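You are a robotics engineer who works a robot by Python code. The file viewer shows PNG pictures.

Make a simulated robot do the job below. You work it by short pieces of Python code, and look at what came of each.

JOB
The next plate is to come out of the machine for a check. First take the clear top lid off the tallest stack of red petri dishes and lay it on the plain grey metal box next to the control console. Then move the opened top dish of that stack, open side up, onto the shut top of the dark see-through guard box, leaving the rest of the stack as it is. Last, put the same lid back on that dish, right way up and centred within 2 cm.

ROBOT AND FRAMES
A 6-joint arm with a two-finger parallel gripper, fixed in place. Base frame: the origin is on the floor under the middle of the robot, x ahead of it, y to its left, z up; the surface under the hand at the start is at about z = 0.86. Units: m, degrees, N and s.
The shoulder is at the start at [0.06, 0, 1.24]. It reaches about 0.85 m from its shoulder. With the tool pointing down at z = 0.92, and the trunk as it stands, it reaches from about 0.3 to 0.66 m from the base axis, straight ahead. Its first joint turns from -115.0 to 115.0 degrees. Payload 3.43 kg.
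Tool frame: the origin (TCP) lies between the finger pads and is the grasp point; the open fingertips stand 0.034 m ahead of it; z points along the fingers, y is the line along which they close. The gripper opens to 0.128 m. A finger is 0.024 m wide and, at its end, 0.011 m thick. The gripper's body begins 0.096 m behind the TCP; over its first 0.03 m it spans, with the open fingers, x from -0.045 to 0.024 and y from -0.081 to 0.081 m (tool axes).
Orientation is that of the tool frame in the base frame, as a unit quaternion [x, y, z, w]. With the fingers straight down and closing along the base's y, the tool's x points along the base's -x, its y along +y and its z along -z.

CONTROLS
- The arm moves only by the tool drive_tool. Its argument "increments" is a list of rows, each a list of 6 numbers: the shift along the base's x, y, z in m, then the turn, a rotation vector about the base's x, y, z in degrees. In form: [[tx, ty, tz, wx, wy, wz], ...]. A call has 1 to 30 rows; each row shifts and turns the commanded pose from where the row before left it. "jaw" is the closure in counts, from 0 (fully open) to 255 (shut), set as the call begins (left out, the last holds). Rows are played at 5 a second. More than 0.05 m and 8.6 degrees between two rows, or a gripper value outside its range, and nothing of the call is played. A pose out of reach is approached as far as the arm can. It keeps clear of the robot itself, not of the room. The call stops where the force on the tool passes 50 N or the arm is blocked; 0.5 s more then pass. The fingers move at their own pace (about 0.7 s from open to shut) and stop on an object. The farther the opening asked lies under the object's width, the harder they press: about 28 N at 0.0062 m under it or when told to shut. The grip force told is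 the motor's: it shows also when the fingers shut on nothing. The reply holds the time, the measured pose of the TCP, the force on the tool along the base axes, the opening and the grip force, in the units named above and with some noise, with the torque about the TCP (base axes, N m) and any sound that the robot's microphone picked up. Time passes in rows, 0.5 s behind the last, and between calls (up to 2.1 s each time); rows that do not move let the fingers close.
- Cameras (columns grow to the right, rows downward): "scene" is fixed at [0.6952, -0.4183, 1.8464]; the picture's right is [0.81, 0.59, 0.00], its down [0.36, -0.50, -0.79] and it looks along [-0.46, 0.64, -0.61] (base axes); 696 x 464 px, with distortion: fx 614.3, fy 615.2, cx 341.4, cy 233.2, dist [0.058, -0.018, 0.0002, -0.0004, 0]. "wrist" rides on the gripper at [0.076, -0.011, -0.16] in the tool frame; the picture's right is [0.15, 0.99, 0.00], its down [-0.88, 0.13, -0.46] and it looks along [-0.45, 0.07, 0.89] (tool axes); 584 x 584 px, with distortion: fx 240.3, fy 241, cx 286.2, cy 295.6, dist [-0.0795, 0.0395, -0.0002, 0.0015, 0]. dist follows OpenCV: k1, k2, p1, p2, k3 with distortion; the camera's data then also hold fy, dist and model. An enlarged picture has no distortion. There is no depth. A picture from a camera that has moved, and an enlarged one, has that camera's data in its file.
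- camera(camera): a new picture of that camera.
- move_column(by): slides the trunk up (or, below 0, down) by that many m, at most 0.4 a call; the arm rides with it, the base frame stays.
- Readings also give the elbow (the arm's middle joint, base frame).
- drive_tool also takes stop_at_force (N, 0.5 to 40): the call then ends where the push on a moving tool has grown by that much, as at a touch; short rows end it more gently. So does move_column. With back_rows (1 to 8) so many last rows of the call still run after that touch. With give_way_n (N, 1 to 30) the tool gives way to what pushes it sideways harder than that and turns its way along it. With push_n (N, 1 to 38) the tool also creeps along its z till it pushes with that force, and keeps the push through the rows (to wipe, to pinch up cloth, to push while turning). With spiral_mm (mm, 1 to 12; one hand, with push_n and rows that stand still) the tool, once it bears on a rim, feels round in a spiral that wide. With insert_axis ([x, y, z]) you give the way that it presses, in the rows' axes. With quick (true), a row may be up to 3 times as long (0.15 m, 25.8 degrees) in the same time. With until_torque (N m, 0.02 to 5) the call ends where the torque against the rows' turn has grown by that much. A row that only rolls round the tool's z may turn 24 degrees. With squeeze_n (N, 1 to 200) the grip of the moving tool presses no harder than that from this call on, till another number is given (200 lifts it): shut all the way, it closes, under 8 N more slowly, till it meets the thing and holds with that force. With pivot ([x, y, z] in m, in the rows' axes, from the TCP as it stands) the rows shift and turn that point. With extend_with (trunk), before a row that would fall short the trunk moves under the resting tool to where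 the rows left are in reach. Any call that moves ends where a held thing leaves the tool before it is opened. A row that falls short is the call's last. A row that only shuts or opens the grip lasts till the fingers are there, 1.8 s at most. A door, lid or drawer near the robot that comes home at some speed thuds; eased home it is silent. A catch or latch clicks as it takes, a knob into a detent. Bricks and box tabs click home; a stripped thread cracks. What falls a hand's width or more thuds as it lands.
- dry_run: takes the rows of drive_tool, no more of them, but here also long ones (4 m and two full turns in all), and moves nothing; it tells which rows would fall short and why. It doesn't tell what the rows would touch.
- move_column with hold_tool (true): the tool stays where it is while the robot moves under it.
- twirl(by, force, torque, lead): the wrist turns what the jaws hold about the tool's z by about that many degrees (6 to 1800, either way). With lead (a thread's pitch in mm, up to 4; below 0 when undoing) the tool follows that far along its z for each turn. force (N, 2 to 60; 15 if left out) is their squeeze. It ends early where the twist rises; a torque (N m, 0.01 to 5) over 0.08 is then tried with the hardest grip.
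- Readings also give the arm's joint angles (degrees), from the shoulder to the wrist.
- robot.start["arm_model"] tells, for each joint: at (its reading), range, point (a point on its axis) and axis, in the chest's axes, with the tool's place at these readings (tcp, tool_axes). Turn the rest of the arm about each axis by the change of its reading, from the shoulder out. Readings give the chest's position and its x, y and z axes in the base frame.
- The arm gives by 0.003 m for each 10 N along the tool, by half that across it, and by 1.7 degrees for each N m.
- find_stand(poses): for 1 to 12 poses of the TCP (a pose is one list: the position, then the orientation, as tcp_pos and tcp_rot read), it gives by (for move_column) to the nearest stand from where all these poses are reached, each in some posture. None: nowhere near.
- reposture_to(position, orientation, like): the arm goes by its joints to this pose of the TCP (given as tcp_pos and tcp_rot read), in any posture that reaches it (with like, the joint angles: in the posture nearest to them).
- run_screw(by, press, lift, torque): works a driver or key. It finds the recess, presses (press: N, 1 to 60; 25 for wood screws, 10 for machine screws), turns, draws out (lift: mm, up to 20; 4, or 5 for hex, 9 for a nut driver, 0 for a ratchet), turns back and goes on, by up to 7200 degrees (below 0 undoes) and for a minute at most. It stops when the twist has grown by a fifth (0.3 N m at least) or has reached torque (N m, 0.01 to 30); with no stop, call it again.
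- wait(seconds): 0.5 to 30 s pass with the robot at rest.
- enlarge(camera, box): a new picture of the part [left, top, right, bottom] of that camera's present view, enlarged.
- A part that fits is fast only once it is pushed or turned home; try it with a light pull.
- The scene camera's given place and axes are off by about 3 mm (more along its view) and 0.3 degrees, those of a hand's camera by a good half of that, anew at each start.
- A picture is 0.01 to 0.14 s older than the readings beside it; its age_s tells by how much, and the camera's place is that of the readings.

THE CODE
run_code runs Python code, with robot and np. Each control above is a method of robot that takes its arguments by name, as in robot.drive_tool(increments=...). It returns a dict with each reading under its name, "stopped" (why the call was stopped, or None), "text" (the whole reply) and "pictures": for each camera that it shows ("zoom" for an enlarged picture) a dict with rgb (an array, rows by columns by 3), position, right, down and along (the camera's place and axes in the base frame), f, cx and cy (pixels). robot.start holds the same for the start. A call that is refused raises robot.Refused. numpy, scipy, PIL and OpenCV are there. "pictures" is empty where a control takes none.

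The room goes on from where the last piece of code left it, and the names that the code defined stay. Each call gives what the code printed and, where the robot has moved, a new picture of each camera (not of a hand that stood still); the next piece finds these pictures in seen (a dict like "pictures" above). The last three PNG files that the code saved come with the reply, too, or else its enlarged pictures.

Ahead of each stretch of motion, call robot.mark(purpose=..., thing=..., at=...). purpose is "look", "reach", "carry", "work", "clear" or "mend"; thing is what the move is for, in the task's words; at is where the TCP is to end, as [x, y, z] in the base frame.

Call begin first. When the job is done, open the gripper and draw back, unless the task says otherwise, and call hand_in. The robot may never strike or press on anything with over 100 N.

Request:
begin()

```text
The code runs in /workdir/runs/start0.
time: 0.0
tcp_pos: [-0.0716, 0.3982, 1.3135]
tcp_rot: [0.0, 1.0, 0.0, 0.0]
ft_force: [0.2, -0.7, -0.1]
torque: [-0.05, -0.04, -0.01]
gripper_width: 0.128
finger_force: 0.0
joint angles: [-108.4, 16.7, 0.0, 70.3, 0.0, 93.0, 108.4]
elbow: [0.0225, 0.1131, 1.5152]
trunk travel left (down, up): [-0.92, 0.07]
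chest position: [0.0013, -0.0005, 1.2388]
chest axes: [[1.0, 0.0004, 0.0], [-0.0004, 1.0, 0.0], [0.0, 0.0, 1.0]]
at 0 s; pictures: scene, wrist
```

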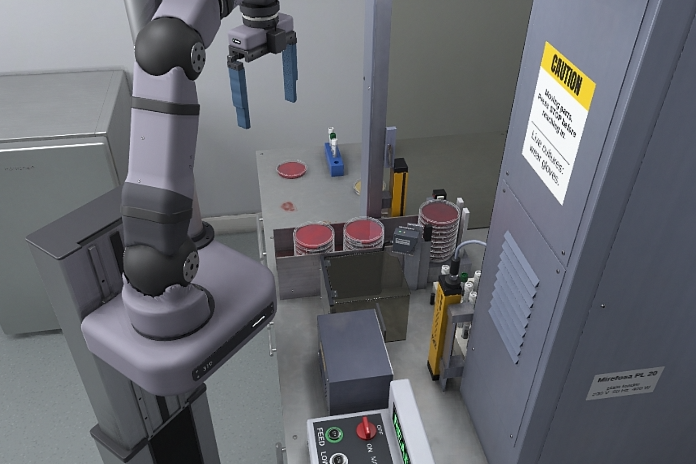

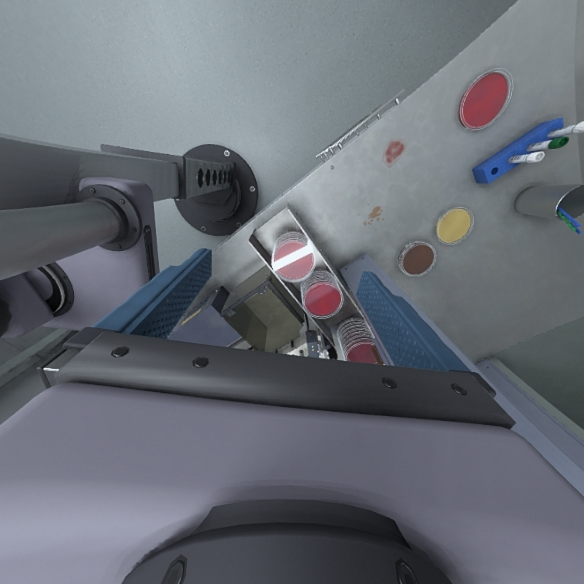

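```python
import json
print({k:v for k,v in robot.start.items() if k not in('pictures',)})
for k,p in robot.start['pictures'].items():
    print(k,{a:b for a,b in p.items() if a!='rgb'})
from PIL import Image
def enl(cam,box,name):
    r=robot.enlarge(camera=cam,box=box)
    p=r['pictures']['zoom']
    Image.fromarray(p['rgb']).save(name)
    print(name,p['rgb'].shape,{a:b for a,b in p.items() if a!='rgb'})
    return p
z1=enl('scene',[270,170,490,317],'z1.png')
z2=enl('scene',[390,180,490,280],'z2.png')
z3=enl('scene',[260,230,500,464],'z3.png')
```

```text
{'stopped': None, 'text': 'time: 0.0\ntcp_pos: [-0.0716, 0.3982, 1.3135]\ntcp_rot: [0.0, 1.0, 0.0, 0.0]\nft_force: [0.2, -0.7, -0.1]\ntorque: [-0.05, -0.04, -0.01]\ngripper_width: 0.128\nfinger_force: 0.0\njoint angles: [-108.4, 16.7, 0.0, 70.3, 0.0, 93.0, 108.4]\nelbow: [0.0225, 0.1131, 1.5152]\ntrunk travel left (down, up): [-0.92, 0.07]\nchest position: [0.0013, -0.0005, 1.2388]\nchest axes: [[1.0, 0.0004, 0.0], [-0.0004, 1.0, 0.0], [0.0, 0.0, 1.0]]', 'time': 0.0, 'tcp_pos': [-0.0716, 0.3982, 1.3135], 'tcp_rot': [0.0, 1.0, 0.0, 0.0], 'ft_force': [0.2, -0.7, -0.1], 'torque': [-0.05, -0.04, -0.01], 'gripper_width': 0.128, 'finger_force': 0.0, 'joint angles': [-108.4, 16.7, 0.0, 70.3, 0.0, 93.0, 108.4], 'elbow': [0.0225, 0.1131, 1.5152], 'trunk travel left (down, up)': [-0.92, 0.07], 'chest position': [0.0013, -0.0005, 1.2388], 'chest axes': [[1.0, 0.0004, 0.0], [-0.0004, 1.0, 0.0], [0.0, 0.0, 1.0]], 'arm_model': {'at': [-108.37, 16.67, 0.0, 70.33, 0.0, 93.0, 108.35], 'range': [[-112.0, 112.0], [-18.0, 155.0], [0.0, 0.0], [2.0, 147.0], [-164.0, 164.0], [-115.0, 115.0], [-172.0, 172.0]], 'point': [[0.06, 0.0, -0.1], [0.06, 0.0, 0.0], [0.0519, 0.0243, 0.0854], [0.0226, 0.1127, 0.2745], [-0.0074, 0.2028, 0.3145], [-0.0722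, 0.3981, 0.3253], [-0.0722, 0.3981, 0.2553]], 'axis': [[0.0, 0.0, -1.0], [-0.949, -0.3152, 0.0], [0.0, 0.0, 0.0], [-0.949, -0.3152, 0.0], [-0.3148, 0.9477, 0.0523], [-0.949, -0.3152, -0.0001], [0.0, 0.0001, -1.0]], 'slides': [False, False, False, False, False, False, False], 'tcp': [-0.0722, 0.3981, 0.0743], 'tool_axes': [[-1.0, -0.0003, 0.0], [-0.0003, 1.0, 0.0001], [0.0, 0.0001, -1.0]]}}
scene {'position': array([ 0.6952, -0.4183,  1.8464]), 'right': array([0.8108, 0.5853, 0.    ]), 'down': array([ 0.3576, -0.4954, -0.7916]), 'along': array([-0.4634,  0.6418, -0.611 ]), 'f': 614.3, 'cx': 341.4, 'cy': 233.2, 'fy': 615.2, 'dist': array([ 0.058 , -0.018 ,  0.0002, -0.0004,  0.    ]), 'model': 'radial', 'age_s': 0.106}
wrist {'position': array([-0.1478,  0.3884,  1.4725]), 'right': array([-1.470e-01,  9.891e-01, -3.000e-04]), 'down': array([0.8807, 0.1311, 0.4551]), 'along': array([ 0.4502,  0.0666, -0.8904]), 'f': 240.3, 'cx': 286.2, 'cy': 295.6, 'fy': 241.0, 'dist': array([-0.0795,  0.0395, -0.0002,  0.0015,  0.    ]), 'model': 'radial', 'age_s': 0.122}
z1.png (460, 696, 3) {'position': array([ 0.6952, -0.4183,  1.8464]), 'right': array([0.8108, 0.5853, 0.    ]), 'down': array([ 0.3576, -0.4954, -0.7916]), 'along': array([-0.4634,  0.6418, -0.611 ]), 'f': 1926.1, 'cx': 227.4, 'cy': 197.6, 'age_s': 0.106}
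z2.png (460, 696, 3) {'position': array([ 0.6952, -0.4183,  1.8464]), 'right': array([0.8108, 0.5853, 0.    ]), 'down': array([ 0.3576, -0.4954, -0.7916]), 'along': array([-0.4634,  0.6418, -0.611 ]), 'f': 2832.3, 'cx': -105.7, 'cy': 244.5, 'age_s': 0.106}
z3.png (460, 696, 3) {'position': array([ 0.6952, -0.4183,  1.8464]), 'right': array([0.8108, 0.5853, 0.    ]), 'down': array([ 0.3576, -0.4954, -0.7916]), 'along': array([-0.4634,  0.6418, -0.611 ]), 'f': 1218.3, 'cx': 271.8, 'cy': 6.3, 'age_s': 0.106}
at 0 s; pictures: z1.png, z2.png, z3.png
```

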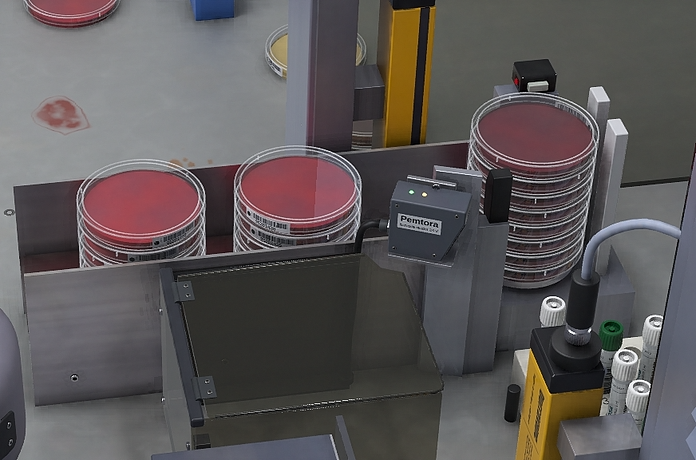

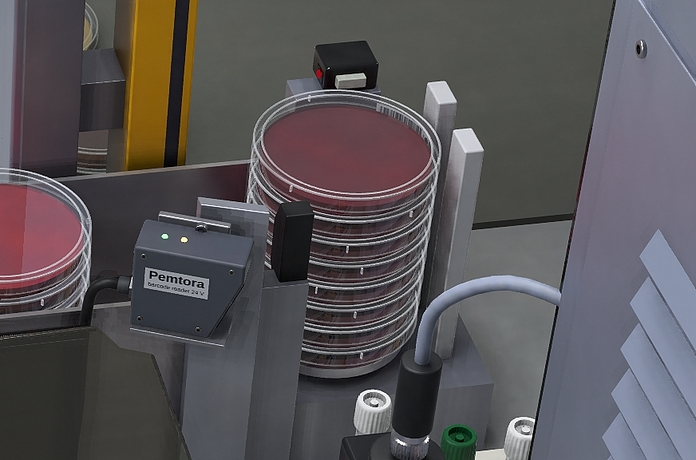

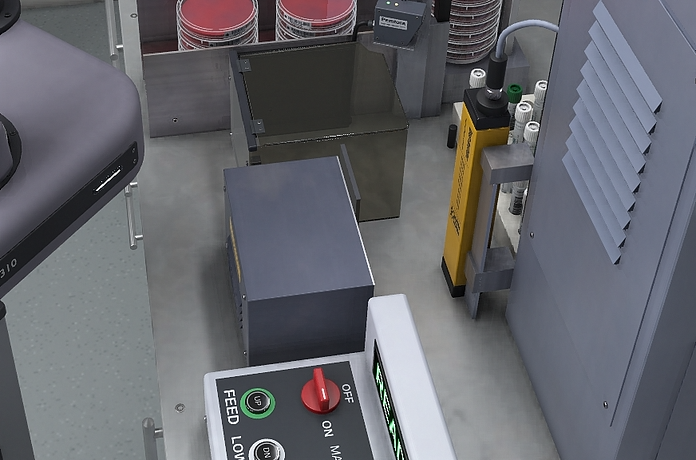

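```python
w1=enl('wrist',[200,200,420,380],'w1.png')
w2=enl('wrist',[290,270,400,380],'w2.png')
z4=enl('scene',[330,0,696,300],'z4.png')
```

```text
w1.png (584, 584, 3) {'position': array([-0.1478,  0.3884,  1.4725]), 'right': array([-1.470e-01,  9.891e-01, -3.000e-04]), 'down': array([0.8807, 0.1311, 0.4551]), 'along': array([ 0.4502,  0.0666, -0.8904]), 'f': 621.8, 'cx': 228.2, 'cy': 307.0, 'age_s': 0.122}
w2.png (584, 584, 3) {'position': array([-0.1478,  0.3884,  1.4725]), 'right': array([-1.470e-01,  9.891e-01, -3.000e-04]), 'down': array([0.8807, 0.1311, 0.4551]), 'along': array([ 0.4502,  0.0666, -0.8904]), 'f': 1248.1, 'cx': -19.9, 'cy': 135.6, 'age_s': 0.122}
z4.png (460, 696, 3) {'position': array([ 0.6952, -0.4183,  1.8464]), 'right': array([0.8108, 0.5853, 0.    ]), 'down': array([ 0.3576, -0.4954, -0.7916]), 'along': array([-0.4634,  0.6418, -0.611 ]), 'f': 948.7, 'cx': 152.3, 'cy': 356.8, 'age_s': 0.106}
at 0 s; pictures: w1.png, w2.png, z4.png
```

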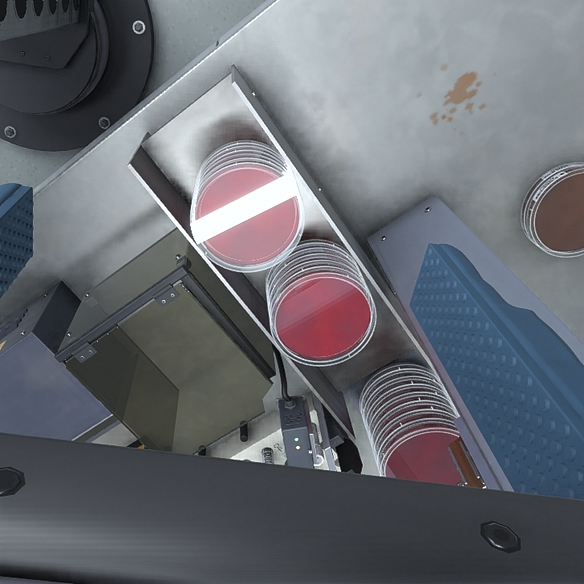

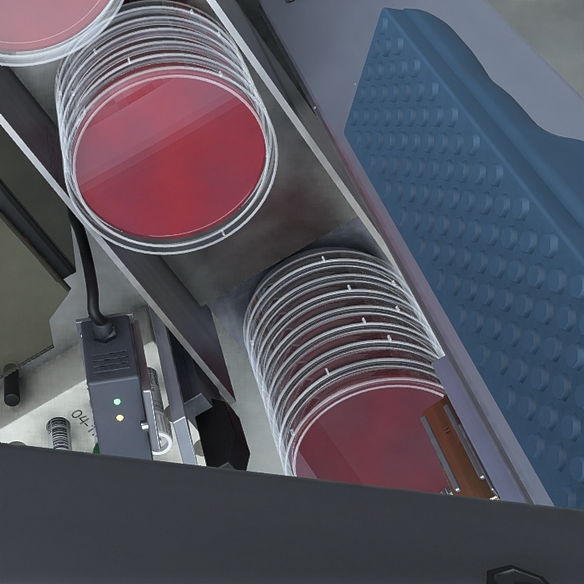

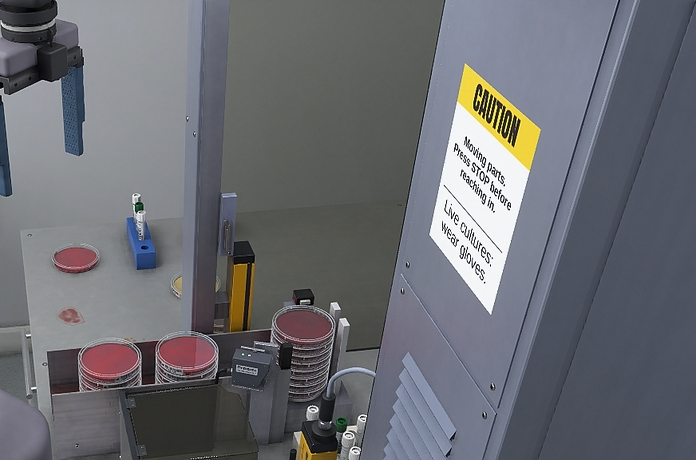

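```python
import cv2
def ray(p,u,v):
    if 'dist' in p and p.get('dist') is not None:
        K=np.array([[p['f'],0,p['cx']],[0,p.get('fy',p['f']),p['cy']],[0,0,1]])
        x,y=cv2.undistortPoints(np.array([[[u,v]]],float),K,np.array(p['dist'],float))[0,0]
    else:
        x=(u-p['cx'])/p['f'];y=(v-p['cy'])/p.get('fy',p['f'])
    d=np.array(p['along'])+x*np.array(p['right'])+y*np.array(p['down'])
    return np.array(p['position']),d/np.linalg.norm(d)
def proj(p,X):
    X=np.atleast_2d(X)-np.array(p['position'])
    c=np.stack([X@p['right'],X@p['down'],X@p['along']],1)
    if 'dist' in p and p.get('dist') is not None:
        K=np.array([[p['f'],0,p['cx']],[0,p.get('fy',p['f']),p['cy']],[0,0,1]])
        return cv2.projectPoints(c,np.zeros(3),np.zeros(3),K,np.array(p['dist'],float))[0][:,0]
    return np.stack([p['cx']+p['f']*c[:,0]/c[:,2],p['cy']+p.get('fy',p['f'])*c[:,1]/c[:,2]],1)
def tri(*obs):
    A=np.zeros((3,3));b=np.zeros(3);R=[]
    for p,u,v in obs:
        o,d=ray(p,u,v);M=np.eye(3)-np.outer(d,d);A+=M;b+=M@o;R.append((o,M))
    X=np.linalg.solve(A,b)
    return X.round(4),[round(float(np.linalg.norm(M@(X-o))),4) for o,M in R]
def atz(p,u,v,z):
    o,d=ray(p,u,v);return (o+d*(z-o[2])/d[2]).round(4)
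print('s1',tri((z1,141,200),(w1,247,219)))
print('s2',tri((z1,298,187),(w1,323,318)))
print('s3',tri((z2,346,143),(w2,380,465)))
print('guard hinge near',tri((z1,207,387),(w1,86,353)))
print('guard hinge far',tri((z1,184,291),(w1,167,296)))
print('guard corner',tri((z1,376,256),(w1,275,381)))
print('channel end top', tri((z1,14,186),(w1,233,67)), tri((z1,22,273),(w1,129,165)))
print('reader led',tri((z2,165,236),(w2,118,402)),tri((z2,185,239),(w2,120,418)))
print('greybox corner', tri((z3,224,170),(w1,61,281)))
S=robot.start['pictures']['scene'];W=robot.start['pictures']['wrist']
print('lone dish',tri((S,291,168),(W,486,98)))
```

```text
s1 (array([0.0092, 0.4265, 1.0056]), [0.0, 0.0])
s2 (array([0.0891, 0.5064, 1.0028]), [0.0012, 0.0012])
s3 (array([0.213 , 0.6263, 1.0365]), [0.0013, 0.0013])
guard hinge near (array([0.1567, 0.3052, 0.9972]), [0.0, 0.0])
guard hinge far (array([0.089 , 0.371 , 0.9987]), [0.0, 0.0])
guard corner (array([0.1688, 0.482 , 0.9908]), [0.0041, 0.0041])
channel end top (array([-0.0954,  0.4019,  0.9858]), [0.0037, 0.0037]) (array([-0.0172,  0.3286,  0.9917]), [0.0017, 0.0017])
reader led (array([0.1868, 0.4987, 1.047 ]), [0.0011, 0.0011]) (array([0.1955, 0.5016, 1.047 ]), [0.0015, 0.0015])
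greybox corner (array([0.1244, 0.2738, 0.9381]), [0.0083, 0.0083])
lone dish (array([-0.3402,  0.7586,  0.8852]), [0.0013, 0.0013])
at 0 s; pictures: none, as the robot has not moved
```

```python
z5=enl('scene',[290,370,450,464],'z5.png')
z6=enl('scene',[330,110,470,250],'z6.png')
w3=enl('wrist',[330,200,584,520],'w3.png')
```

```text
z5.png (460, 696, 3) {'position': array([ 0.6952, -0.4183,  1.8464]), 'right': array([0.8108, 0.5853, 0.    ]), 'down': array([ 0.3576, -0.4954, -0.7916]), 'along': array([-0.4634,  0.6418, -0.611 ]), 'f': 2684.0, 'cx': 223.5, 'cy': -556.3, 'age_s': 0.106}
z6.png (460, 696, 3) {'position': array([ 0.6952, -0.4183,  1.8464]), 'right': array([0.8108, 0.5853, 0.    ]), 'down': array([ 0.3576, -0.4954, -0.7916]), 'along': array([-0.4634,  0.6418, -0.611 ]), 'f': 2024.2, 'cx': 155.3, 'cy': 404.3, 'age_s': 0.106}
w3.png (584, 584, 3) {'position': array([-0.1478,  0.3884,  1.4725]), 'right': array([-1.470e-01,  9.891e-01, -3.000e-04]), 'down': array([0.8807, 0.1311, 0.4551]), 'along': array([ 0.4502,  0.0666, -0.8904]), 'f': 422.9, 'cx': 15.4, 'cy': 173.6, 'age_s': 0.122}
at 0 s; pictures: z5.png, z6.png, w3.png
```

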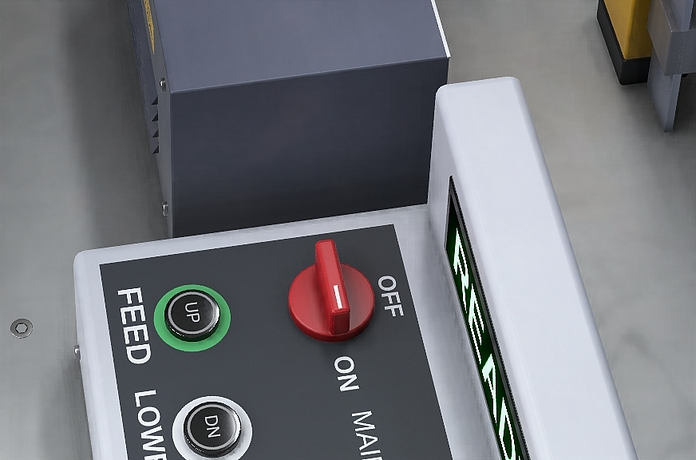

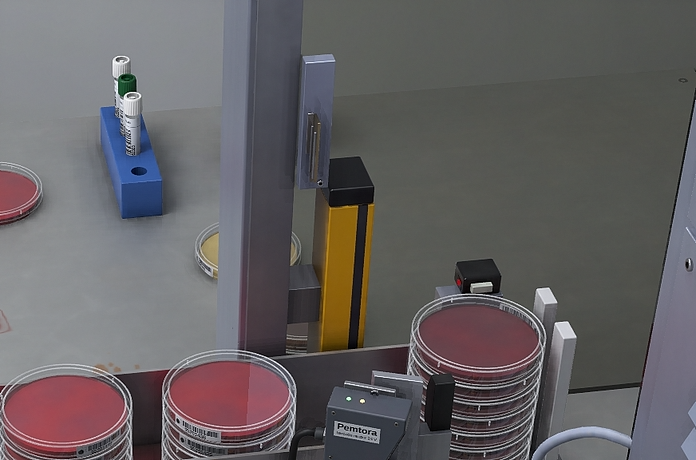

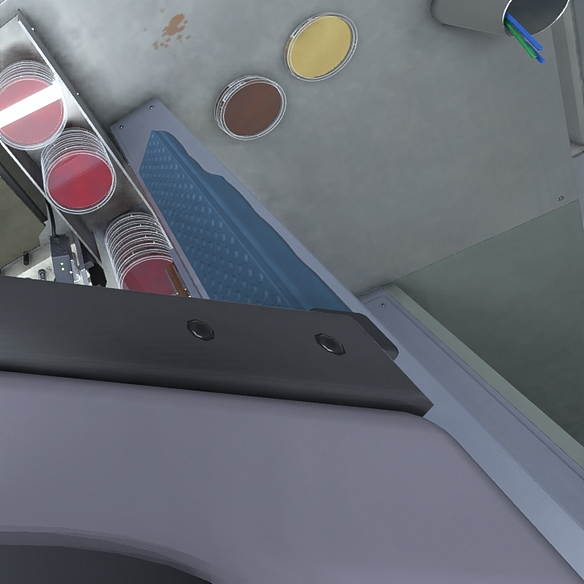

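```python
def ab(X):
    X=np.array(X);return np.array([(X[0]+X[1])/2**.5,(X[0]-X[1])/2**.5,X[2]]).round(4)
for n,X in dict(s1=[0.0092,0.4265,1.0056],s2=[0.0891,0.5064,1.0028],s3=[0.213,0.6263,1.0365],hn=[0.1567,0.3052,0.9972],hf=[0.089,0.371,0.9987],tcp=[-0.0716,0.3982,1.3135],sh=[0.06,0,1.24],led=[0.1868,0.4987,1.047]).items(): print(n,ab(X))
print('table screw',tri((z1,9,212),(w1,218,42)))
print('stain',tri((z1,62,114),(W,394,152)))
zt=0.868
for n,(p,u,v) in dict(post1=(w1,369,238),post2=(w1,434,196),chanbot=(z1,35,405),guardbot=(z3,399,217),curtbot=(z3,452,297),curtbot2=(z3,441,270),cab1=(z3,506,318),cab2=(z3,560,460),pedb=(z1,492,372),ped=(z1,440,375)).items():
    X=atz(p,u,v,zt);print(n,X,ab(X))
for z in (0.99,0.997,1.0):
  for n,(p,u,v) in dict(g1=(z1,172,270),g2=(z1,200,419),g3=(z1,443,391),g4=(z1,376,256)).items():
    X=atz(p,u,v,z);print(n,X,ab(X))
for z in (0.96,0.97,0.98):
  for n,(p,u,v) in dict(b1=(z3,224,170),b2=(z3,337,157),b3=(z3,373,285),b4=(z3,246,301)).items():
    X=atz(p,u,v,z);print(n,X,ab(X))
```

```text
s1 [ 0.3081 -0.2951  1.0056]
s2 [ 0.4211 -0.2951  1.0028]
s3 [ 0.5935 -0.2922  1.0365]
hn [ 0.3266 -0.105   0.9972]
hf [ 0.3253 -0.1994  0.9987]
tcp [ 0.2309 -0.3322  1.3135]
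sh [0.0424 0.0424 1.24  ]
led [ 0.4847 -0.2205  1.047 ]
table screw (array([-0.1041,  0.3934,  0.9619]), [0.0105, 0.0105])
stain (array([-0.2293,  0.6148,  0.8746]), [0.0, 0.0])
post1 [0.0573 0.5657 0.868 ] [ 0.4405 -0.3595  0.868 ]
post2 [0.0042 0.6189 0.868 ] [ 0.4406 -0.4347  0.868 ]
chanbot [-0.0157  0.3265  0.868 ] [ 0.2198 -0.242   0.868 ]
guardbot [0.2806 0.3892 0.868 ] [ 0.4736 -0.0768  0.868 ]
curtbot [0.3794 0.328  0.868 ] [0.5002 0.0363 0.868 ]
curtbot2 [0.3533 0.3519 0.868 ] [0.4987 0.001  0.868 ]
cab1 [0.4354 0.3365 0.868 ] [0.5458 0.0699 0.868 ]
cab2 [0.5457 0.2252 0.868 ] [0.5451 0.2266 0.868 ]
pedb [0.2371 0.5525 0.868 ] [ 0.5583 -0.223   0.868 ]
ped [0.2074 0.527  0.868 ] [ 0.5193 -0.226   0.868 ]
g1 [0.0626 0.3921 0.99  ] [ 0.3215 -0.233   0.99  ]
g2 [0.1659 0.285  0.99  ] [ 0.3188 -0.0842  0.99  ]
g3 [0.2776 0.3973 0.99  ] [ 0.4772 -0.0846  0.99  ]
g4 [0.1692 0.4879 0.99  ] [ 0.4646 -0.2254  0.99  ]
g1 [0.0678 0.3855 0.997 ] [ 0.3205 -0.2246  0.997 ]
g2 [0.1703 0.2793 0.997 ] [ 0.3179 -0.0771  0.997 ]
g3 [0.281  0.3906 0.997 ] [ 0.4749 -0.0775  0.997 ]
g4 [0.1735 0.4805 0.997 ] [ 0.4624 -0.2171  0.997 ]
g1 [0.07   0.3826 1.    ] [ 0.32  -0.221  1.   ]
g2 [0.1721 0.2768 1.    ] [ 0.3174 -0.074   1.    ]
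g3 [0.2824 0.3878 1.    ] [ 0.4739 -0.0745  1.    ]
g4 [0.1754 0.4773 1.    ] [ 0.4615 -0.2135  1.    ]
b1 [0.1427 0.2641 0.96  ] [ 0.2877 -0.0858  0.96  ]
b2 [0.2253 0.3467 0.96  ] [ 0.4045 -0.0858  0.96  ]
b3 [0.3435 0.2275 0.96  ] [0.4038 0.082  0.96  ]
b4 [0.2599 0.1446 0.96  ] [0.286  0.0815 0.96  ]
b1 [0.1489 0.2564 0.97  ] [ 0.2866 -0.076   0.97  ]
b2 [0.2306 0.3381 0.97  ] [ 0.4021 -0.076   0.97  ]
b3 [0.3475 0.2202 0.97  ] [0.4014 0.09   0.97  ]
b4 [0.2648 0.1382 0.97  ] [0.285  0.0895 0.97  ]
b1 [0.1551 0.2487 0.98  ] [ 0.2855 -0.0662  0.98  ]
b2 [0.236  0.3295 0.98  ] [ 0.3999 -0.0661  0.98  ]
b3 [0.3515 0.2129 0.98  ] [0.3991 0.098  0.98  ]
b4 [0.2697 0.1319 0.98  ] [0.284  0.0974 0.98  ]
at 0 s; pictures: none, as the robot has not moved
```

```python
A=np.array([1,1,0])/2**.5;B=np.array([1,-1,0])/2**.5;Z=np.array([0,0,1.])
def xyz(a,b,z): return a*A+b*B+z*Z
def atp(p,u,v,n,c):
    o,d=ray(p,u,v);return o+d*(c-o@n)/(d@n)
print('post side face b=-0.36')
for uv in [(245,0),(302,0),(240,340),(288,340),(303,56),(335,56),(303,188),(329,188)]: print(uv,ab(atp(z6,*uv,B,-0.36)))
print('curtain L at a=.5')
for uv in [(329,190),(322,157),(329,205)]: print(uv,ab(atp(z6,*uv,A,0.5)))
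print('curtain R at a=.5')
for uv in [(476,118),(464,90)]: print(uv,ab(atp(z3,*uv,A,0.5)))
for nm,uv in dict(sens_tl=(315,42),sens_tr=(366,40),sens_nr=(378,62),sens_nl=(327,66),refl_top=(297,212),refl_bot=(293,281),g1=(441,92),g2=(468,140)).items():
    print(nm,[tuple(ab(atz(z2,*uv,z))[:2]) for z in (1.02,1.035,1.05,1.065)])
print('panel bottom',ab(atz(z2,471,228,0.87)),ab(atz(z2,570,217,0.87)))
print('wrist post top',ab(atp(W,583,510,A,0.44)))
from scipy.spatial.transform import Rotation as R
def Rtool(az,tilt):
    # fingers point down, leaning outward toward azimuth az; camera on the robot side
    az=np.radians(az);t=np.radians(tilt)
    r=np.array([np.cos(az),np.sin(az),0]);z=np.sin(t)*r-np.cos(t)*Z
    x=-np.cos(t)*r-np.sin(t)*Z;y=np.cross(z,x)
    return R.from_matrix(np.stack([x,y,z],1))
def tip2tcp(P,Rt,d=0.028): return np.array(P)-d*Rt.as_matrix()[:,2]
for az in (45,60,76,90):
  for t in (10,15,20,25,30):
    Rt=Rtool(az,t);P=tip2tcp([0.213,0.626,1.03],Rt)
    print(az,t,robot.find_stand(poses=[list(P)+list(Rt.as_quat())])['text'].replace('\n',' ')[:150])
```

```text
post side face b=-0.36
(245, 0) [ 0.4386 -0.36    1.2657]
(302, 0) [ 0.4756 -0.36    1.2628]
(240, 340) [ 0.4423 -0.36    0.9998]
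(288, 340) [ 0.4774 -0.36    0.9957]
(303, 56) [ 0.4781 -0.36    1.2229]
(335, 56) [ 0.4995 -0.36    1.221 ]
(303, 188) [ 0.4827 -0.36    1.1225]
(329, 188) [ 0.5008 -0.36    1.1207]
curtain L at a=.5
(329, 190) [ 0.5    -0.3565  1.1213]
(322, 157) [ 0.5    -0.3804  1.1332]
(329, 205) [ 0.5    -0.3541  1.1108]
curtain R at a=.5
(476, 118) [0.5    0.0346 1.1108]
(464, 90) [ 0.5    -0.0029  1.1109]
sens_tl [(np.float64(0.6128), np.float64(-0.4065)), (np.float64(0.6052), np.float64(-0.3849)), (np.float64(0.5976), np.float64(-0.3632)), (np.float64(0.5901), np.float64(-0.3415))]
sens_tr [(np.float64(0.6399), np.float64(-0.4041)), (np.float64(0.6318), np.float64(-0.3825)), (np.float64(0.6237), np.float64(-0.3608)), (np.float64(0.6157), np.float64(-0.3392))]
sens_nr [(np.float64(0.64), np.float64(-0.383)), (np.float64(0.6319), np.float64(-0.3618)), (np.float64(0.6239), np.float64(-0.3406)), (np.float64(0.6158), np.float64(-0.3194))]
sens_nl [(np.float64(0.6127), np.float64(-0.3837)), (np.float64(0.6051), np.float64(-0.3625)), (np.float64(0.5976), np.float64(-0.3412)), (np.float64(0.5901), np.float64(-0.32))]
refl_top [(np.float64(0.5632), np.float64(-0.264)), (np.float64(0.5566), np.float64(-0.2449)), (np.float64(0.5499), np.float64(-0.2258)), (np.float64(0.5432), np.float64(-0.2068))]
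refl_bot [(np.float64(0.5468), np.float64(-0.2121)), (np.float64(0.5404), np.float64(-0.194)), (np.float64(0.5341), np.float64(-0.1759)), (np.float64(0.5277), np.float64(-0.1576))]
g1 [(np.float64(0.6639), np.float64(-0.3514)), (np.float64(0.6554), np.float64(-0.3307)), (np.float64(0.6469), np.float64(-0.3101)), (np.float64(0.6384), np.float64(-0.2893))]
g2 [(np.float64(0.6641), np.float64(-0.3084)), (np.float64(0.6556), np.float64(-0.2885)), (np.float64(0.6471), np.float64(-0.2687)), (np.float64(0.6387), np.float64(-0.2488))]
panel bottom [ 0.7235 -0.4244  0.87  ] [ 0.7827 -0.4253  0.87  ]
wrist post top [ 0.44   -0.4164  1.3944]
45 10 by: None
45 15 by: None
45 20 by: 0.0
45 25 by: 0.0
45 30 by: 0.0
60 10 by: None
60 15 by: None
60 20 by: 0.0
60 25 by: 0.0
60 30 by: 0.0
76 10 by: None
76 15 by: None
76 20 by: 0.0
76 25 by: 0.0
76 30 by: 0.0
90 10 by: None
90 15 by: None
90 20 by: 0.0
90 25 by: 0.0
90 30 by: 0.0
at 0 s; pictures: scene, wrist
```

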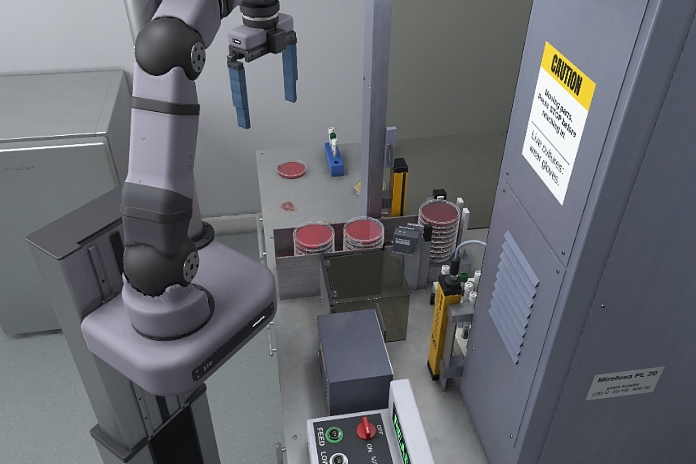

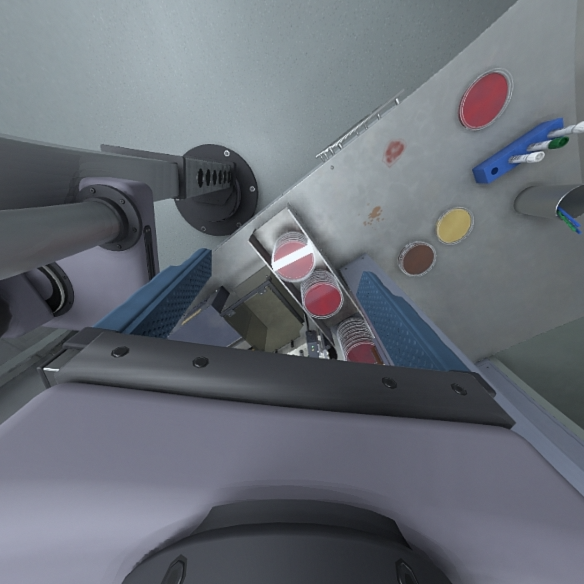

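```python
from scipy.interpolate import CubicSpline, PchipInterpolator
from scipy.spatial.transform import Slerp
cmd={'p':np.array(robot.start['tcp_pos']),'R':R.from_quat(robot.start['tcp_rot'])}
def plan(pts,Rend=None,n=None,vmax=0.035,wmax=7.0,rfrac=(0,1),start=None):
    st=start or cmd
    P=np.array([st['p']]+[np.array(p,float) for p in pts]);R0=st['R'];R1=Rend if Rend is not None else R0
    d=np.r_[0,np.cumsum(np.maximum(np.linalg.norm(np.diff(P,axis=0),axis=1),1e-6))];L=d[-1]
    sp=PchipInterpolator(d/L,P) if len(P)>2 else (lambda s:P[0]+np.outer(s,P[1]-P[0]))
    rv=(R1*R0.inv()).as_rotvec();ang=np.degrees(np.linalg.norm(rv))
    def rows(n):
        t=np.linspace(0,1,n+1);s=0.25*t+0.75*(1-np.cos(np.pi*t))/2
        X=sp(s);f=np.clip((s-rfrac[0])/(rfrac[1]-rfrac[0]),0,1)
        return np.c_[np.diff(X,axis=0),np.degrees(np.outer(np.diff(f),rv))]
    if n: return rows(n)
    for n in range(2,61):
        r=rows(n)
        if np.linalg.norm(r[:,:3],axis=1).max()<=vmax and np.linalg.norm(r[:,3:],axis=1).max()<=wmax: break
    return r
def after(rows,st=None):
    st=st or cmd;p=st['p'].copy();Rr=st['R']
    for r in rows: p=p+r[:3];Rr=R.from_rotvec(np.radians(r[3:]))*Rr
    return {'p':p,'R':Rr}
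def go(rows,**kw):
    rows=np.array(rows,float)
    r=robot.drive_tool(increments=rows.round(6).tolist(),**kw)
    e=after(rows);cmd.update(e)
    print(r['text'])
    print('cmd',cmd['p'].round(4),'err mm',((np.array(r['tcp_pos'])-cmd['p'])*1e3).round(1),'rot err',np.degrees((R.from_quat(r['tcp_rot'])*cmd['R'].inv()).as_rotvec()).round(2))
    if r['stopped']:
        print('STOPPED',r['stopped']);cmd['p']=np.array(r['tcp_pos']);cmd['R']=R.from_quat(r['tcp_rot'])
    return r
def jaw(w): return int(round(255*(1-w/0.128)))
RG=Rtool(78,20)
look1=np.array([0.183,0.485,1.20])
rows1=plan([[0.07,0.405,1.28],look1],RG)
print(len(rows1));print(robot.dry_run(increments=rows1.tolist())['text'])
e=after(rows1)
G=tip2tcp([0.213,0.626,1.027],RG,0.034)
pre=G-0.07*RG.as_matrix()[:,2]
rows2=plan([pre,G],start=e)
print(G,pre,robot.dry_run(increments=np.r_[rows1,rows2][:30].tolist())['text'],len(rows2))
```

```text
17
every row is in reach
[0.21058226 0.61462543 1.05894955] [0.20560456 0.5912072  1.12472803] every row is in reach 8
at 0 s; pictures: scene, wrist
```

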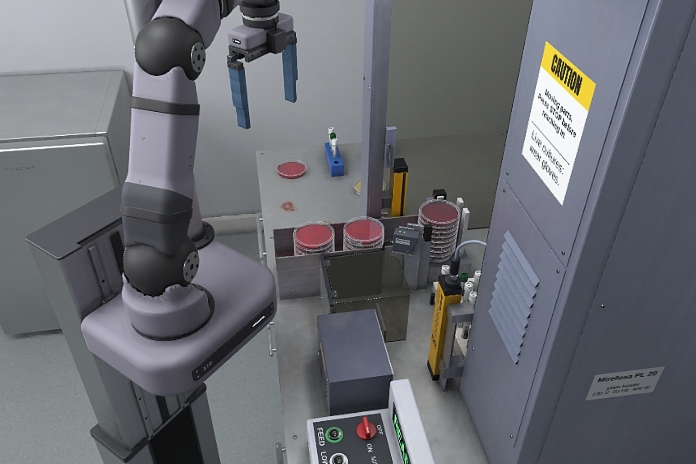

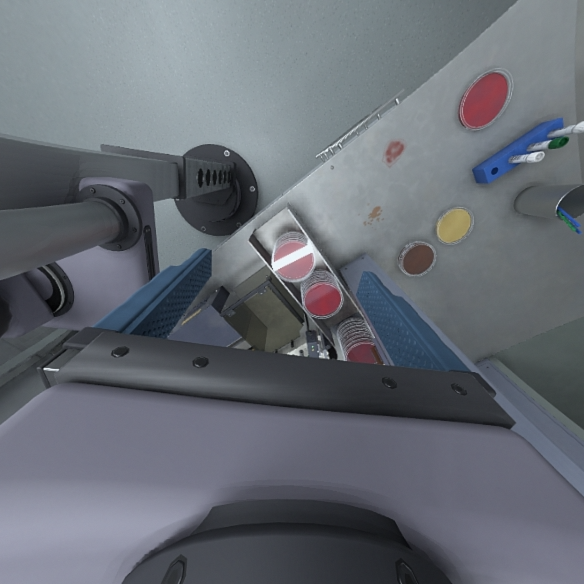

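```python
ref_stack=robot.enlarge(camera='scene',box=[385,190,501,267])['pictures']['zoom']
ref_boxes=robot.enlarge(camera='scene',box=[280,240,480,400])['pictures']['zoom']
body=np.array([[x,y,z] for x in(-0.045,0,0.024) for y in(-0.081,0.081) for z in(-0.096,-0.126,-0.16)]+[[x,y,z] for x in(-0.012,0.012) for y in(-0.075,0.075) for z in (0.034,-0.03)]+[[0.1,y,-0.16] for y in(-0.04,0.04)])
def clear(rows,st=None):
    st=st or cmd;out=[]
    for i in range(1,len(rows)+1):
        e=after(rows[:i],st);X=e['p']+e['R'].apply(body);a=X@A;b=X@B
        da=np.maximum(np.maximum(0.44-a,a-np.where(X[:,2]<1.135,0.53,0.505)),0);db=np.maximum(b+0.355,0)
        out.append(round(float(np.hypot(da,db).min()),3))
    return out
c=clear(np.r_[rows1,rows2]);print(c)
if min(c[:len(rows1)])>0.035:
    robot.mark(purpose='reach',thing='clear top lid of the tallest stack',at=G.round(4).tolist())
    r=go(rows1,jaw=jaw(0.110))
```

```text
[0.116, 0.111, 0.105, 0.098, 0.091, 0.086, 0.082, 0.081, 0.082, 0.08, 0.076, 0.072, 0.069, 0.067, 0.066, 0.066, 0.066, 0.059, 0.046, 0.031, 0.016, 0.015, 0.012, 0.013, 0.014]
time: 3.9
tcp_pos: [0.1812, 0.4851, 1.2008]
tcp_rot: [-0.62, 0.765, 0.108, 0.136]
ft_force: [0.5, -0.1, 0.8]
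torque: [-0.02, -0.01, -0.01]
gripper_width: 0.1102
finger_force: 0.1
joint angles: [-75.6, 17.0, 0.0, 94.3, 0.8, 48.8, -2.8]
elbow: [0.0928, 0.115, 1.5122]
joints allow a turn about the tool's z of: [170.0, -170.0]
trunk travel left (down, up): [-0.92, 0.07]
chest position: [0.0013, -0.0006, 1.2388]
chest axes: [[1.0, 0.0, 0.0], [0.0, 1.0, 0.0], [0.0, 0.0, 1.0]]
cmd [0.183 0.485 1.2  ] err mm [-1.8  0.1  0.8] rot err [-0.04 -0.19  0.01]
at 4 s; pictures: scene, wrist, 035_zoom.png, 036_zoom.png
```

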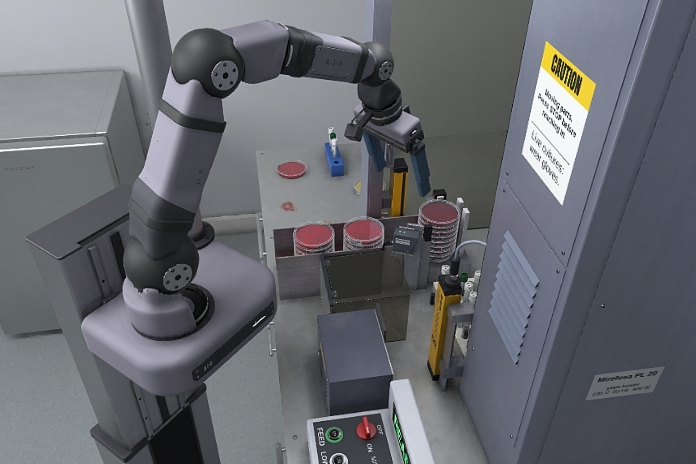

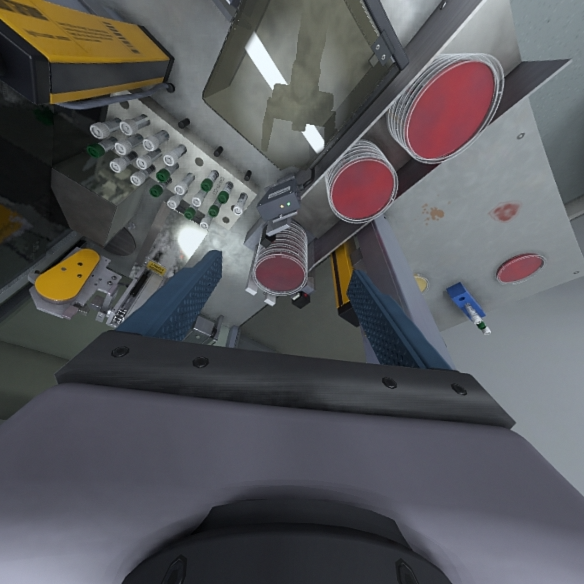

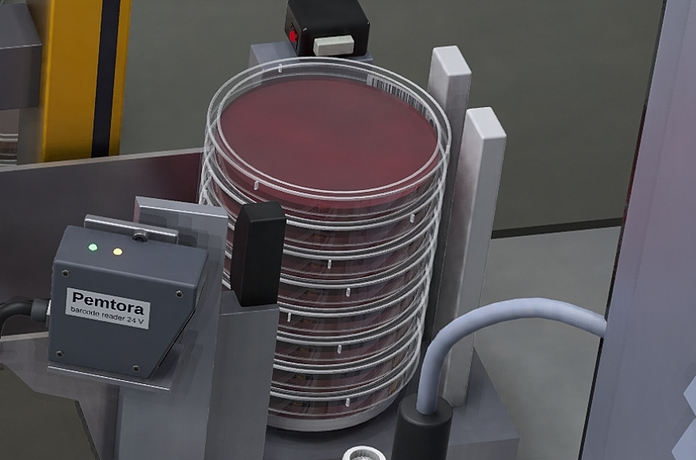

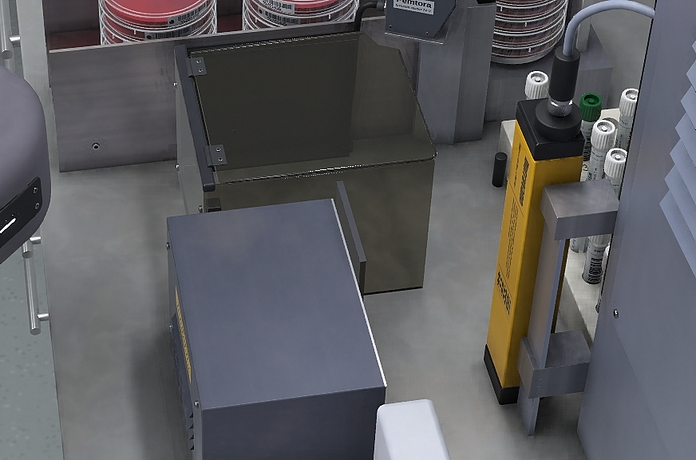

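```python
W1=seen['wrist'];S1=seen['scene']
wa=enl('wrist',[232,212,330,310],'wa.png')
wb=enl('wrist',[190,0,430,240],'wb.png')
wc=enl('wrist',[240,130,440,330],'wc.png')
```

```text
wa.png (584, 584, 3) {'position': array([0.1674, 0.3618, 1.3244]), 'right': array([-0.9959,  0.0724, -0.0537]), 'down': array([0.0104, 0.6847, 0.7288]), 'along': array([ 0.0895,  0.7253, -0.6826]), 'f': 1414.4, 'cx': 323.7, 'cy': 498.0, 'age_s': 0.107}
wb.png (584, 584, 3) {'position': array([0.1674, 0.3618, 1.3244]), 'right': array([-0.9959,  0.0724, -0.0537]), 'down': array([0.0104, 0.6847, 0.7288]), 'along': array([ 0.0895,  0.7253, -0.6826]), 'f': 562.7, 'cx': 234.8, 'cy': 711.3, 'age_s': 0.107}
wc.png (584, 584, 3) {'position': array([0.1674, 0.3618, 1.3244]), 'right': array([-0.9959,  0.0724, -0.0537]), 'down': array([0.0104, 0.6847, 0.7288]), 'along': array([ 0.0895,  0.7253, -0.6826]), 'f': 676.7, 'cx': 134.8, 'cy': 483.8, 'age_s': 0.107}
at 4 s; pictures: wa.png, wb.png, wc.png
```

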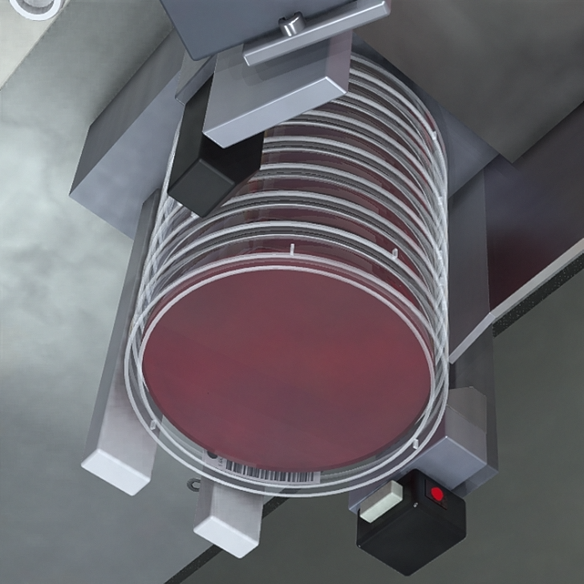

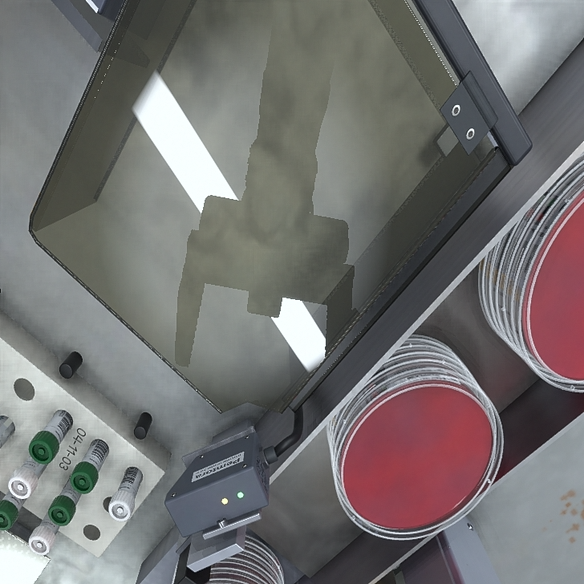

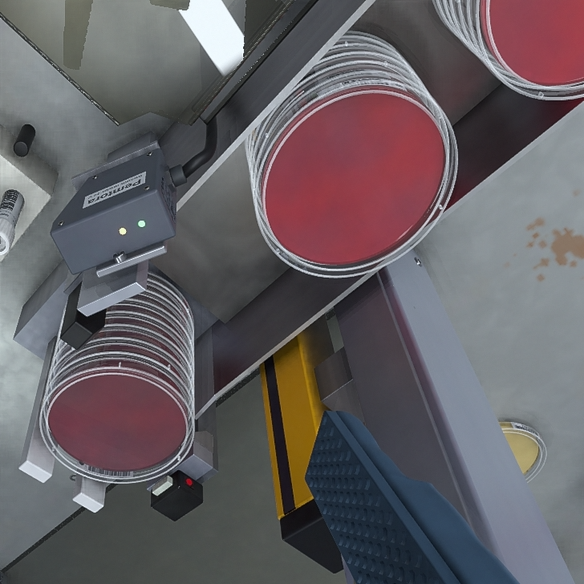

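```python
from scipy.optimize import least_squares, minimize
from scipy.ndimage import map_coordinates, gaussian_filter
def circ(c,r,n=180,t0=0,t1=360):
    t=np.radians(np.linspace(t0,t1,n));return np.c_[c[0]+r*np.cos(t),c[1]+r*np.sin(t),np.full(n,c[2])]
def ridge(p,s=1.5):
    g=p['rgb'].astype(float).min(2);return gaussian_filter(g,s)-gaussian_filter(g,s*4)
def fitring(ps,x0,fix=None,s=1.5,arcs=None):
    Is=[ridge(p,s) for p in ps];x0=np.array(x0,float);free=[i for i in range(4) if not fix or i not in fix]
    def f(d):
        x=x0.copy();x[free]+=d*1e-3;sc=0
        for k,(p,I) in enumerate(zip(ps,Is)):
            uv=proj(p,circ(x[:3],x[3],240,*(arcs[k] if arcs else (0,360))));sc+=np.clip(map_coordinates(I,[uv[:,1],uv[:,0]],order=1),-10,40).mean()
        return -sc
    o=minimize(f,np.zeros(len(free)),method='Nelder-Mead',options=dict(initial_simplex=np.r_[np.zeros((1,len(free))),np.eye(len(free))*0.5],xatol=0.01,fatol=1e-3))
    x=x0.copy();x[free]+=o.x*1e-3;return x.round(4),round(-o.fun,1)
def fitpts(obs,x0,fix=None):
    x0=np.array(x0,float);free=[i for i in range(4) if not fix or i not in fix]
    def f(d):
        x=x0.copy();x[free]+=d;res=[]
        for p,pts in obs:
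            uv=proj(p,circ(x[:3],x[3],3000))
            for q in pts: res.append(np.linalg.norm(uv-np.array(q),axis=1).min())
        return np.array(res)
    o=least_squares(f,np.zeros(len(free)),x_scale=1e-3,diff_step=None,method='trf');x=x0.copy();x[free]+=o.x;return x.round(4),o.fun.round(1)
def draw(p,rings,name,pts=(),sc=1.5):
    im=cv2.resize(p['rgb'].copy(),None,fx=sc,fy=sc,interpolation=cv2.INTER_CUBIC)
    cols=[(0,255,0),(255,255,0),(0,255,255),(255,0,255),(255,128,0)]
    for i,x in enumerate(rings):
        for u,v in proj(p,circ(x[:3],x[3],72)): cv2.circle(im,(int(round((u+.5)*sc-.5)),int(round((v+.5)*sc-.5))),1,cols[i%5],-1)
    for X in pts:
        u,v=proj(p,np.array(X))[0];cv2.circle(im,(int(round(u*sc)),int(round(v*sc))),3,(255,0,255),1)
    Image.fromarray(im).save(name)
for n,a_,b_ in [('led g',(wc,142,223),(ref_stack,93,246)),('led y',(wc,122,231),(ref_stack,118,251)),('red',(wa,437,493),(ref_stack,293,35)),('guide1',(wa,226,536),(ref_stack,451,60)),('guide2',(wa,115,472),(ref_stack,486,123)),('tick',(wa,292,249),(ref_stack,257,186)),('tick2',(wa,415,443),(ref_stack,280,68)),('refl',(wa,201,187),(ref_stack,262,211)),('guardcorner',(wb,32,232),(ref_boxes,436,158))]:
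    X,e=tri(a_,b_);print(n,X,ab(X),e)
x,res=fitpts([(wa,[(290,255),(290,494),(126,370),(447,380)]),(ref_stack,[(207,120),(450,135),(320,59),(335,200)])],[0.213,0.626,1.036,0.045]);print(x,res)
xo,s=fitring([wa,ref_stack],x);print(xo,s)
print(fitring([wa],xo,fix=[2]),fitring([ref_stack],xo,fix=[2]))
xi,s=fitring([wa,ref_stack],xo-[0,0,0,0.004]);print(xi,s)
draw(wa,[xo,xi],'a.png');draw(ref_stack,[xo,xi],'b.png')
```

```text
led g [0.1894 0.4934 1.052 ] [ 0.4828 -0.215   1.052 ] [0.0012, 0.0012]
led y [0.198  0.4966 1.0517] [ 0.4912 -0.2111  1.0517] [0.0011, 0.0011]
red [0.1723 0.6708 1.0358] [ 0.5962 -0.3525  1.0358] [0.0029, 0.0029]
guide1 [0.2357 0.6794 1.0446] [ 0.6471 -0.3137  1.0446] [0.0028, 0.0028]
guide2 [0.2649 0.6514 1.0439] [ 0.6479 -0.2733  1.0439] [0.0024, 0.0024]
tick [0.2079 0.5807 1.0333] [ 0.5576 -0.2636  1.0333] [0.0018, 0.0018]
tick2 [0.1783 0.6504 1.0346] [ 0.586  -0.3338  1.0346] [0.0024, 0.0024]
refl [0.2256 0.5511 1.0478] [ 0.5492 -0.2302  1.0478] [0.0015, 0.0015]
guardcorner [0.2802 0.3918 0.996 ] [ 0.4752 -0.0789  0.996 ] [0.0005, 0.0005]
[0.213  0.6254 1.0349 0.045 ] [4.5 6.6 3.  0.3 2.6 6.7 6.7 4.7]
[0.2126 0.6233 1.0354 0.0443] 35.5
(array([0.2126, 0.6232, 1.0354, 0.0443]), np.float64(36.7)) (array([0.2125, 0.6273, 1.0354, 0.0436]), np.float64(21.6))
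[0.2124 0.6224 1.0363 0.0403] 46.6
at 4 s; pictures: a.png, b.png
```

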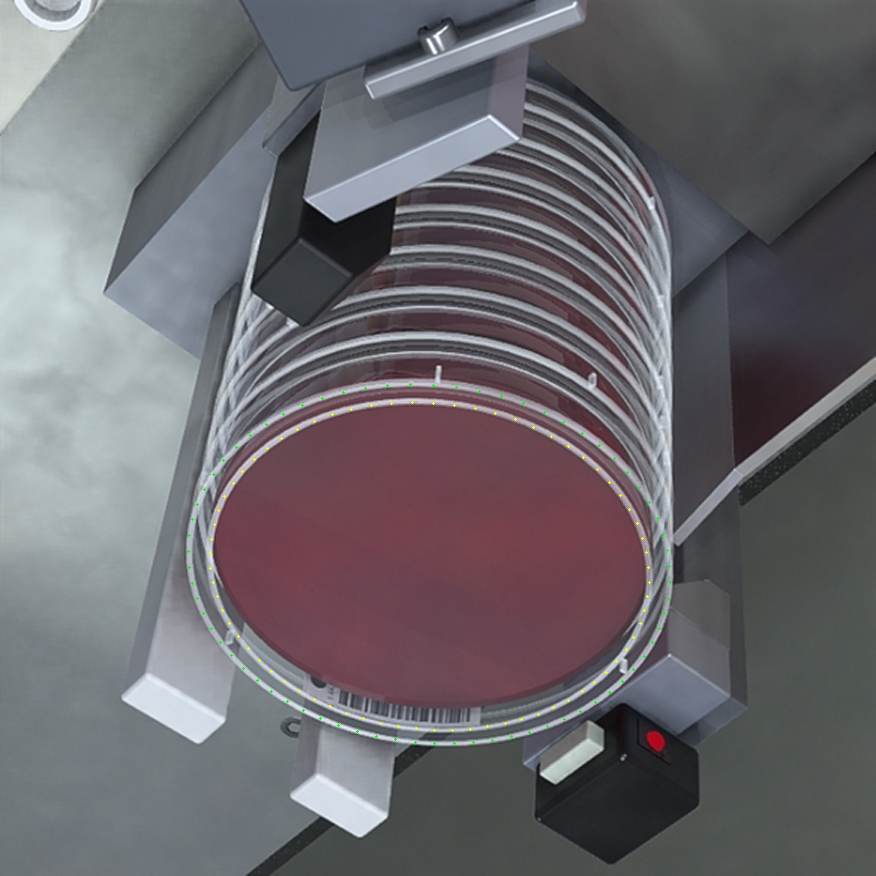

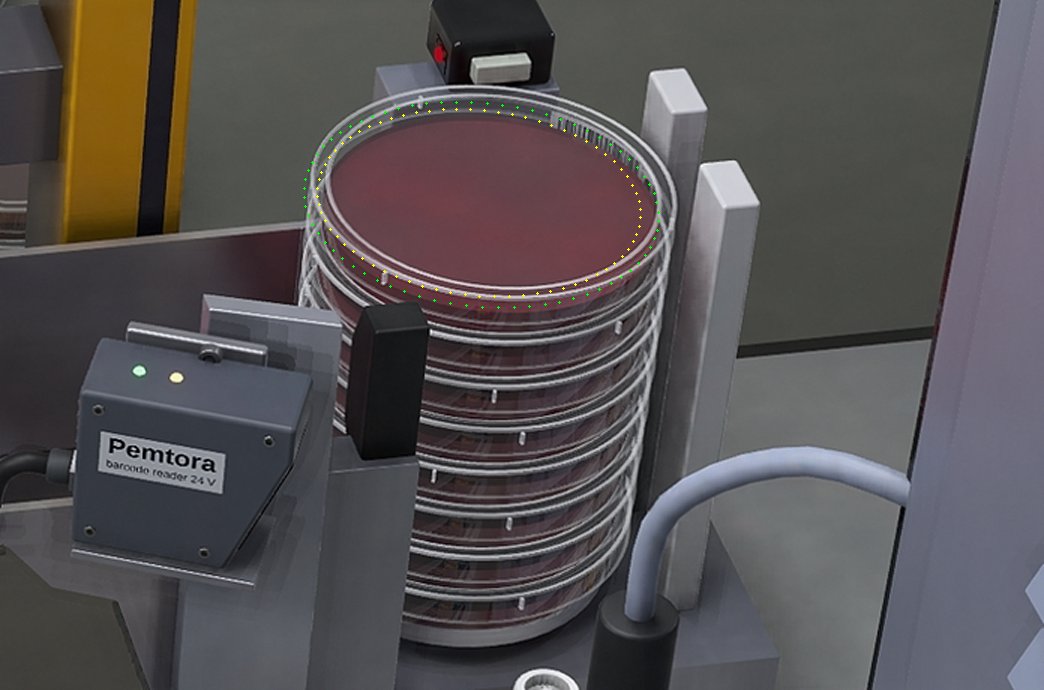

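```python
for n,a_,b_ in [('curtain top +a+b',(wc,281,541),(z6,374,186)),('curtain yellow top',(wc,279,519),(z6,374,204))]:
    X,e=tri(a_,b_);print(n,X,ab(X),e)
for uv in [(388,262),(421,252),(380,268)]: print(uv,ab(atz(wc,*uv,0.87)))
wd=enl('wrist',[320,200,500,380],'wd.png')
# ring pitch
for nm,p,zz in (('wa',wa,xo),):
    for rr in (0.0443,):
        prof=[]
        I=ridge(p,1.0)
        for dz in np.arange(-0.004,0.05,0.0005):
            uv=proj(p,circ(zz[:3]-[0,0,dz],rr,60,245,275));prof.append(map_coordinates(I,[uv[:,1],uv[:,0]],order=1).mean())
        prof=np.array(prof);dzs=np.arange(-0.004,0.05,0.0005)
        print([(round(dzs[i],4),round(prof[i])) for i in range(1,len(prof)-1) if prof[i]>prof[i-1] and prof[i]>prof[i+1] and prof[i]>0])
```

```text
curtain top +a+b [0.1284 0.6166 1.126 ] [ 0.5268 -0.3452  1.126 ] [0.0027, 0.0027]
curtain yellow top [0.1279 0.619  1.1104] [ 0.5281 -0.3473  1.1104] [0.0027, 0.0027]
(388, 262) [ 0.4566 -0.4154  0.87  ]
(421, 252) [ 0.4369 -0.4257  0.87  ]
(380, 268) [ 0.4631 -0.4153  0.87  ]
wd.png (584, 584, 3) {'position': array([0.1674, 0.3618, 1.3244]), 'right': array([-0.9959,  0.0724, -0.0537]), 'down': array([0.0104, 0.6847, 0.7288]), 'along': array([ 0.0895,  0.7253, -0.6826]), 'f': 746.6, 'cx': -105.2, 'cy': 309.7, 'age_s': 0.107}
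[(np.float64(0.0005), 50), (np.float64(0.009), 42), (np.float64(0.014), 58), (np.float64(0.022), 42), (np.float64(0.0275), 50), (np.float64(0.0355), 31), (np.float64(0.0405), 48), (np.float64(0.0485), 44)]
at 4 s; pictures: wd.png
```

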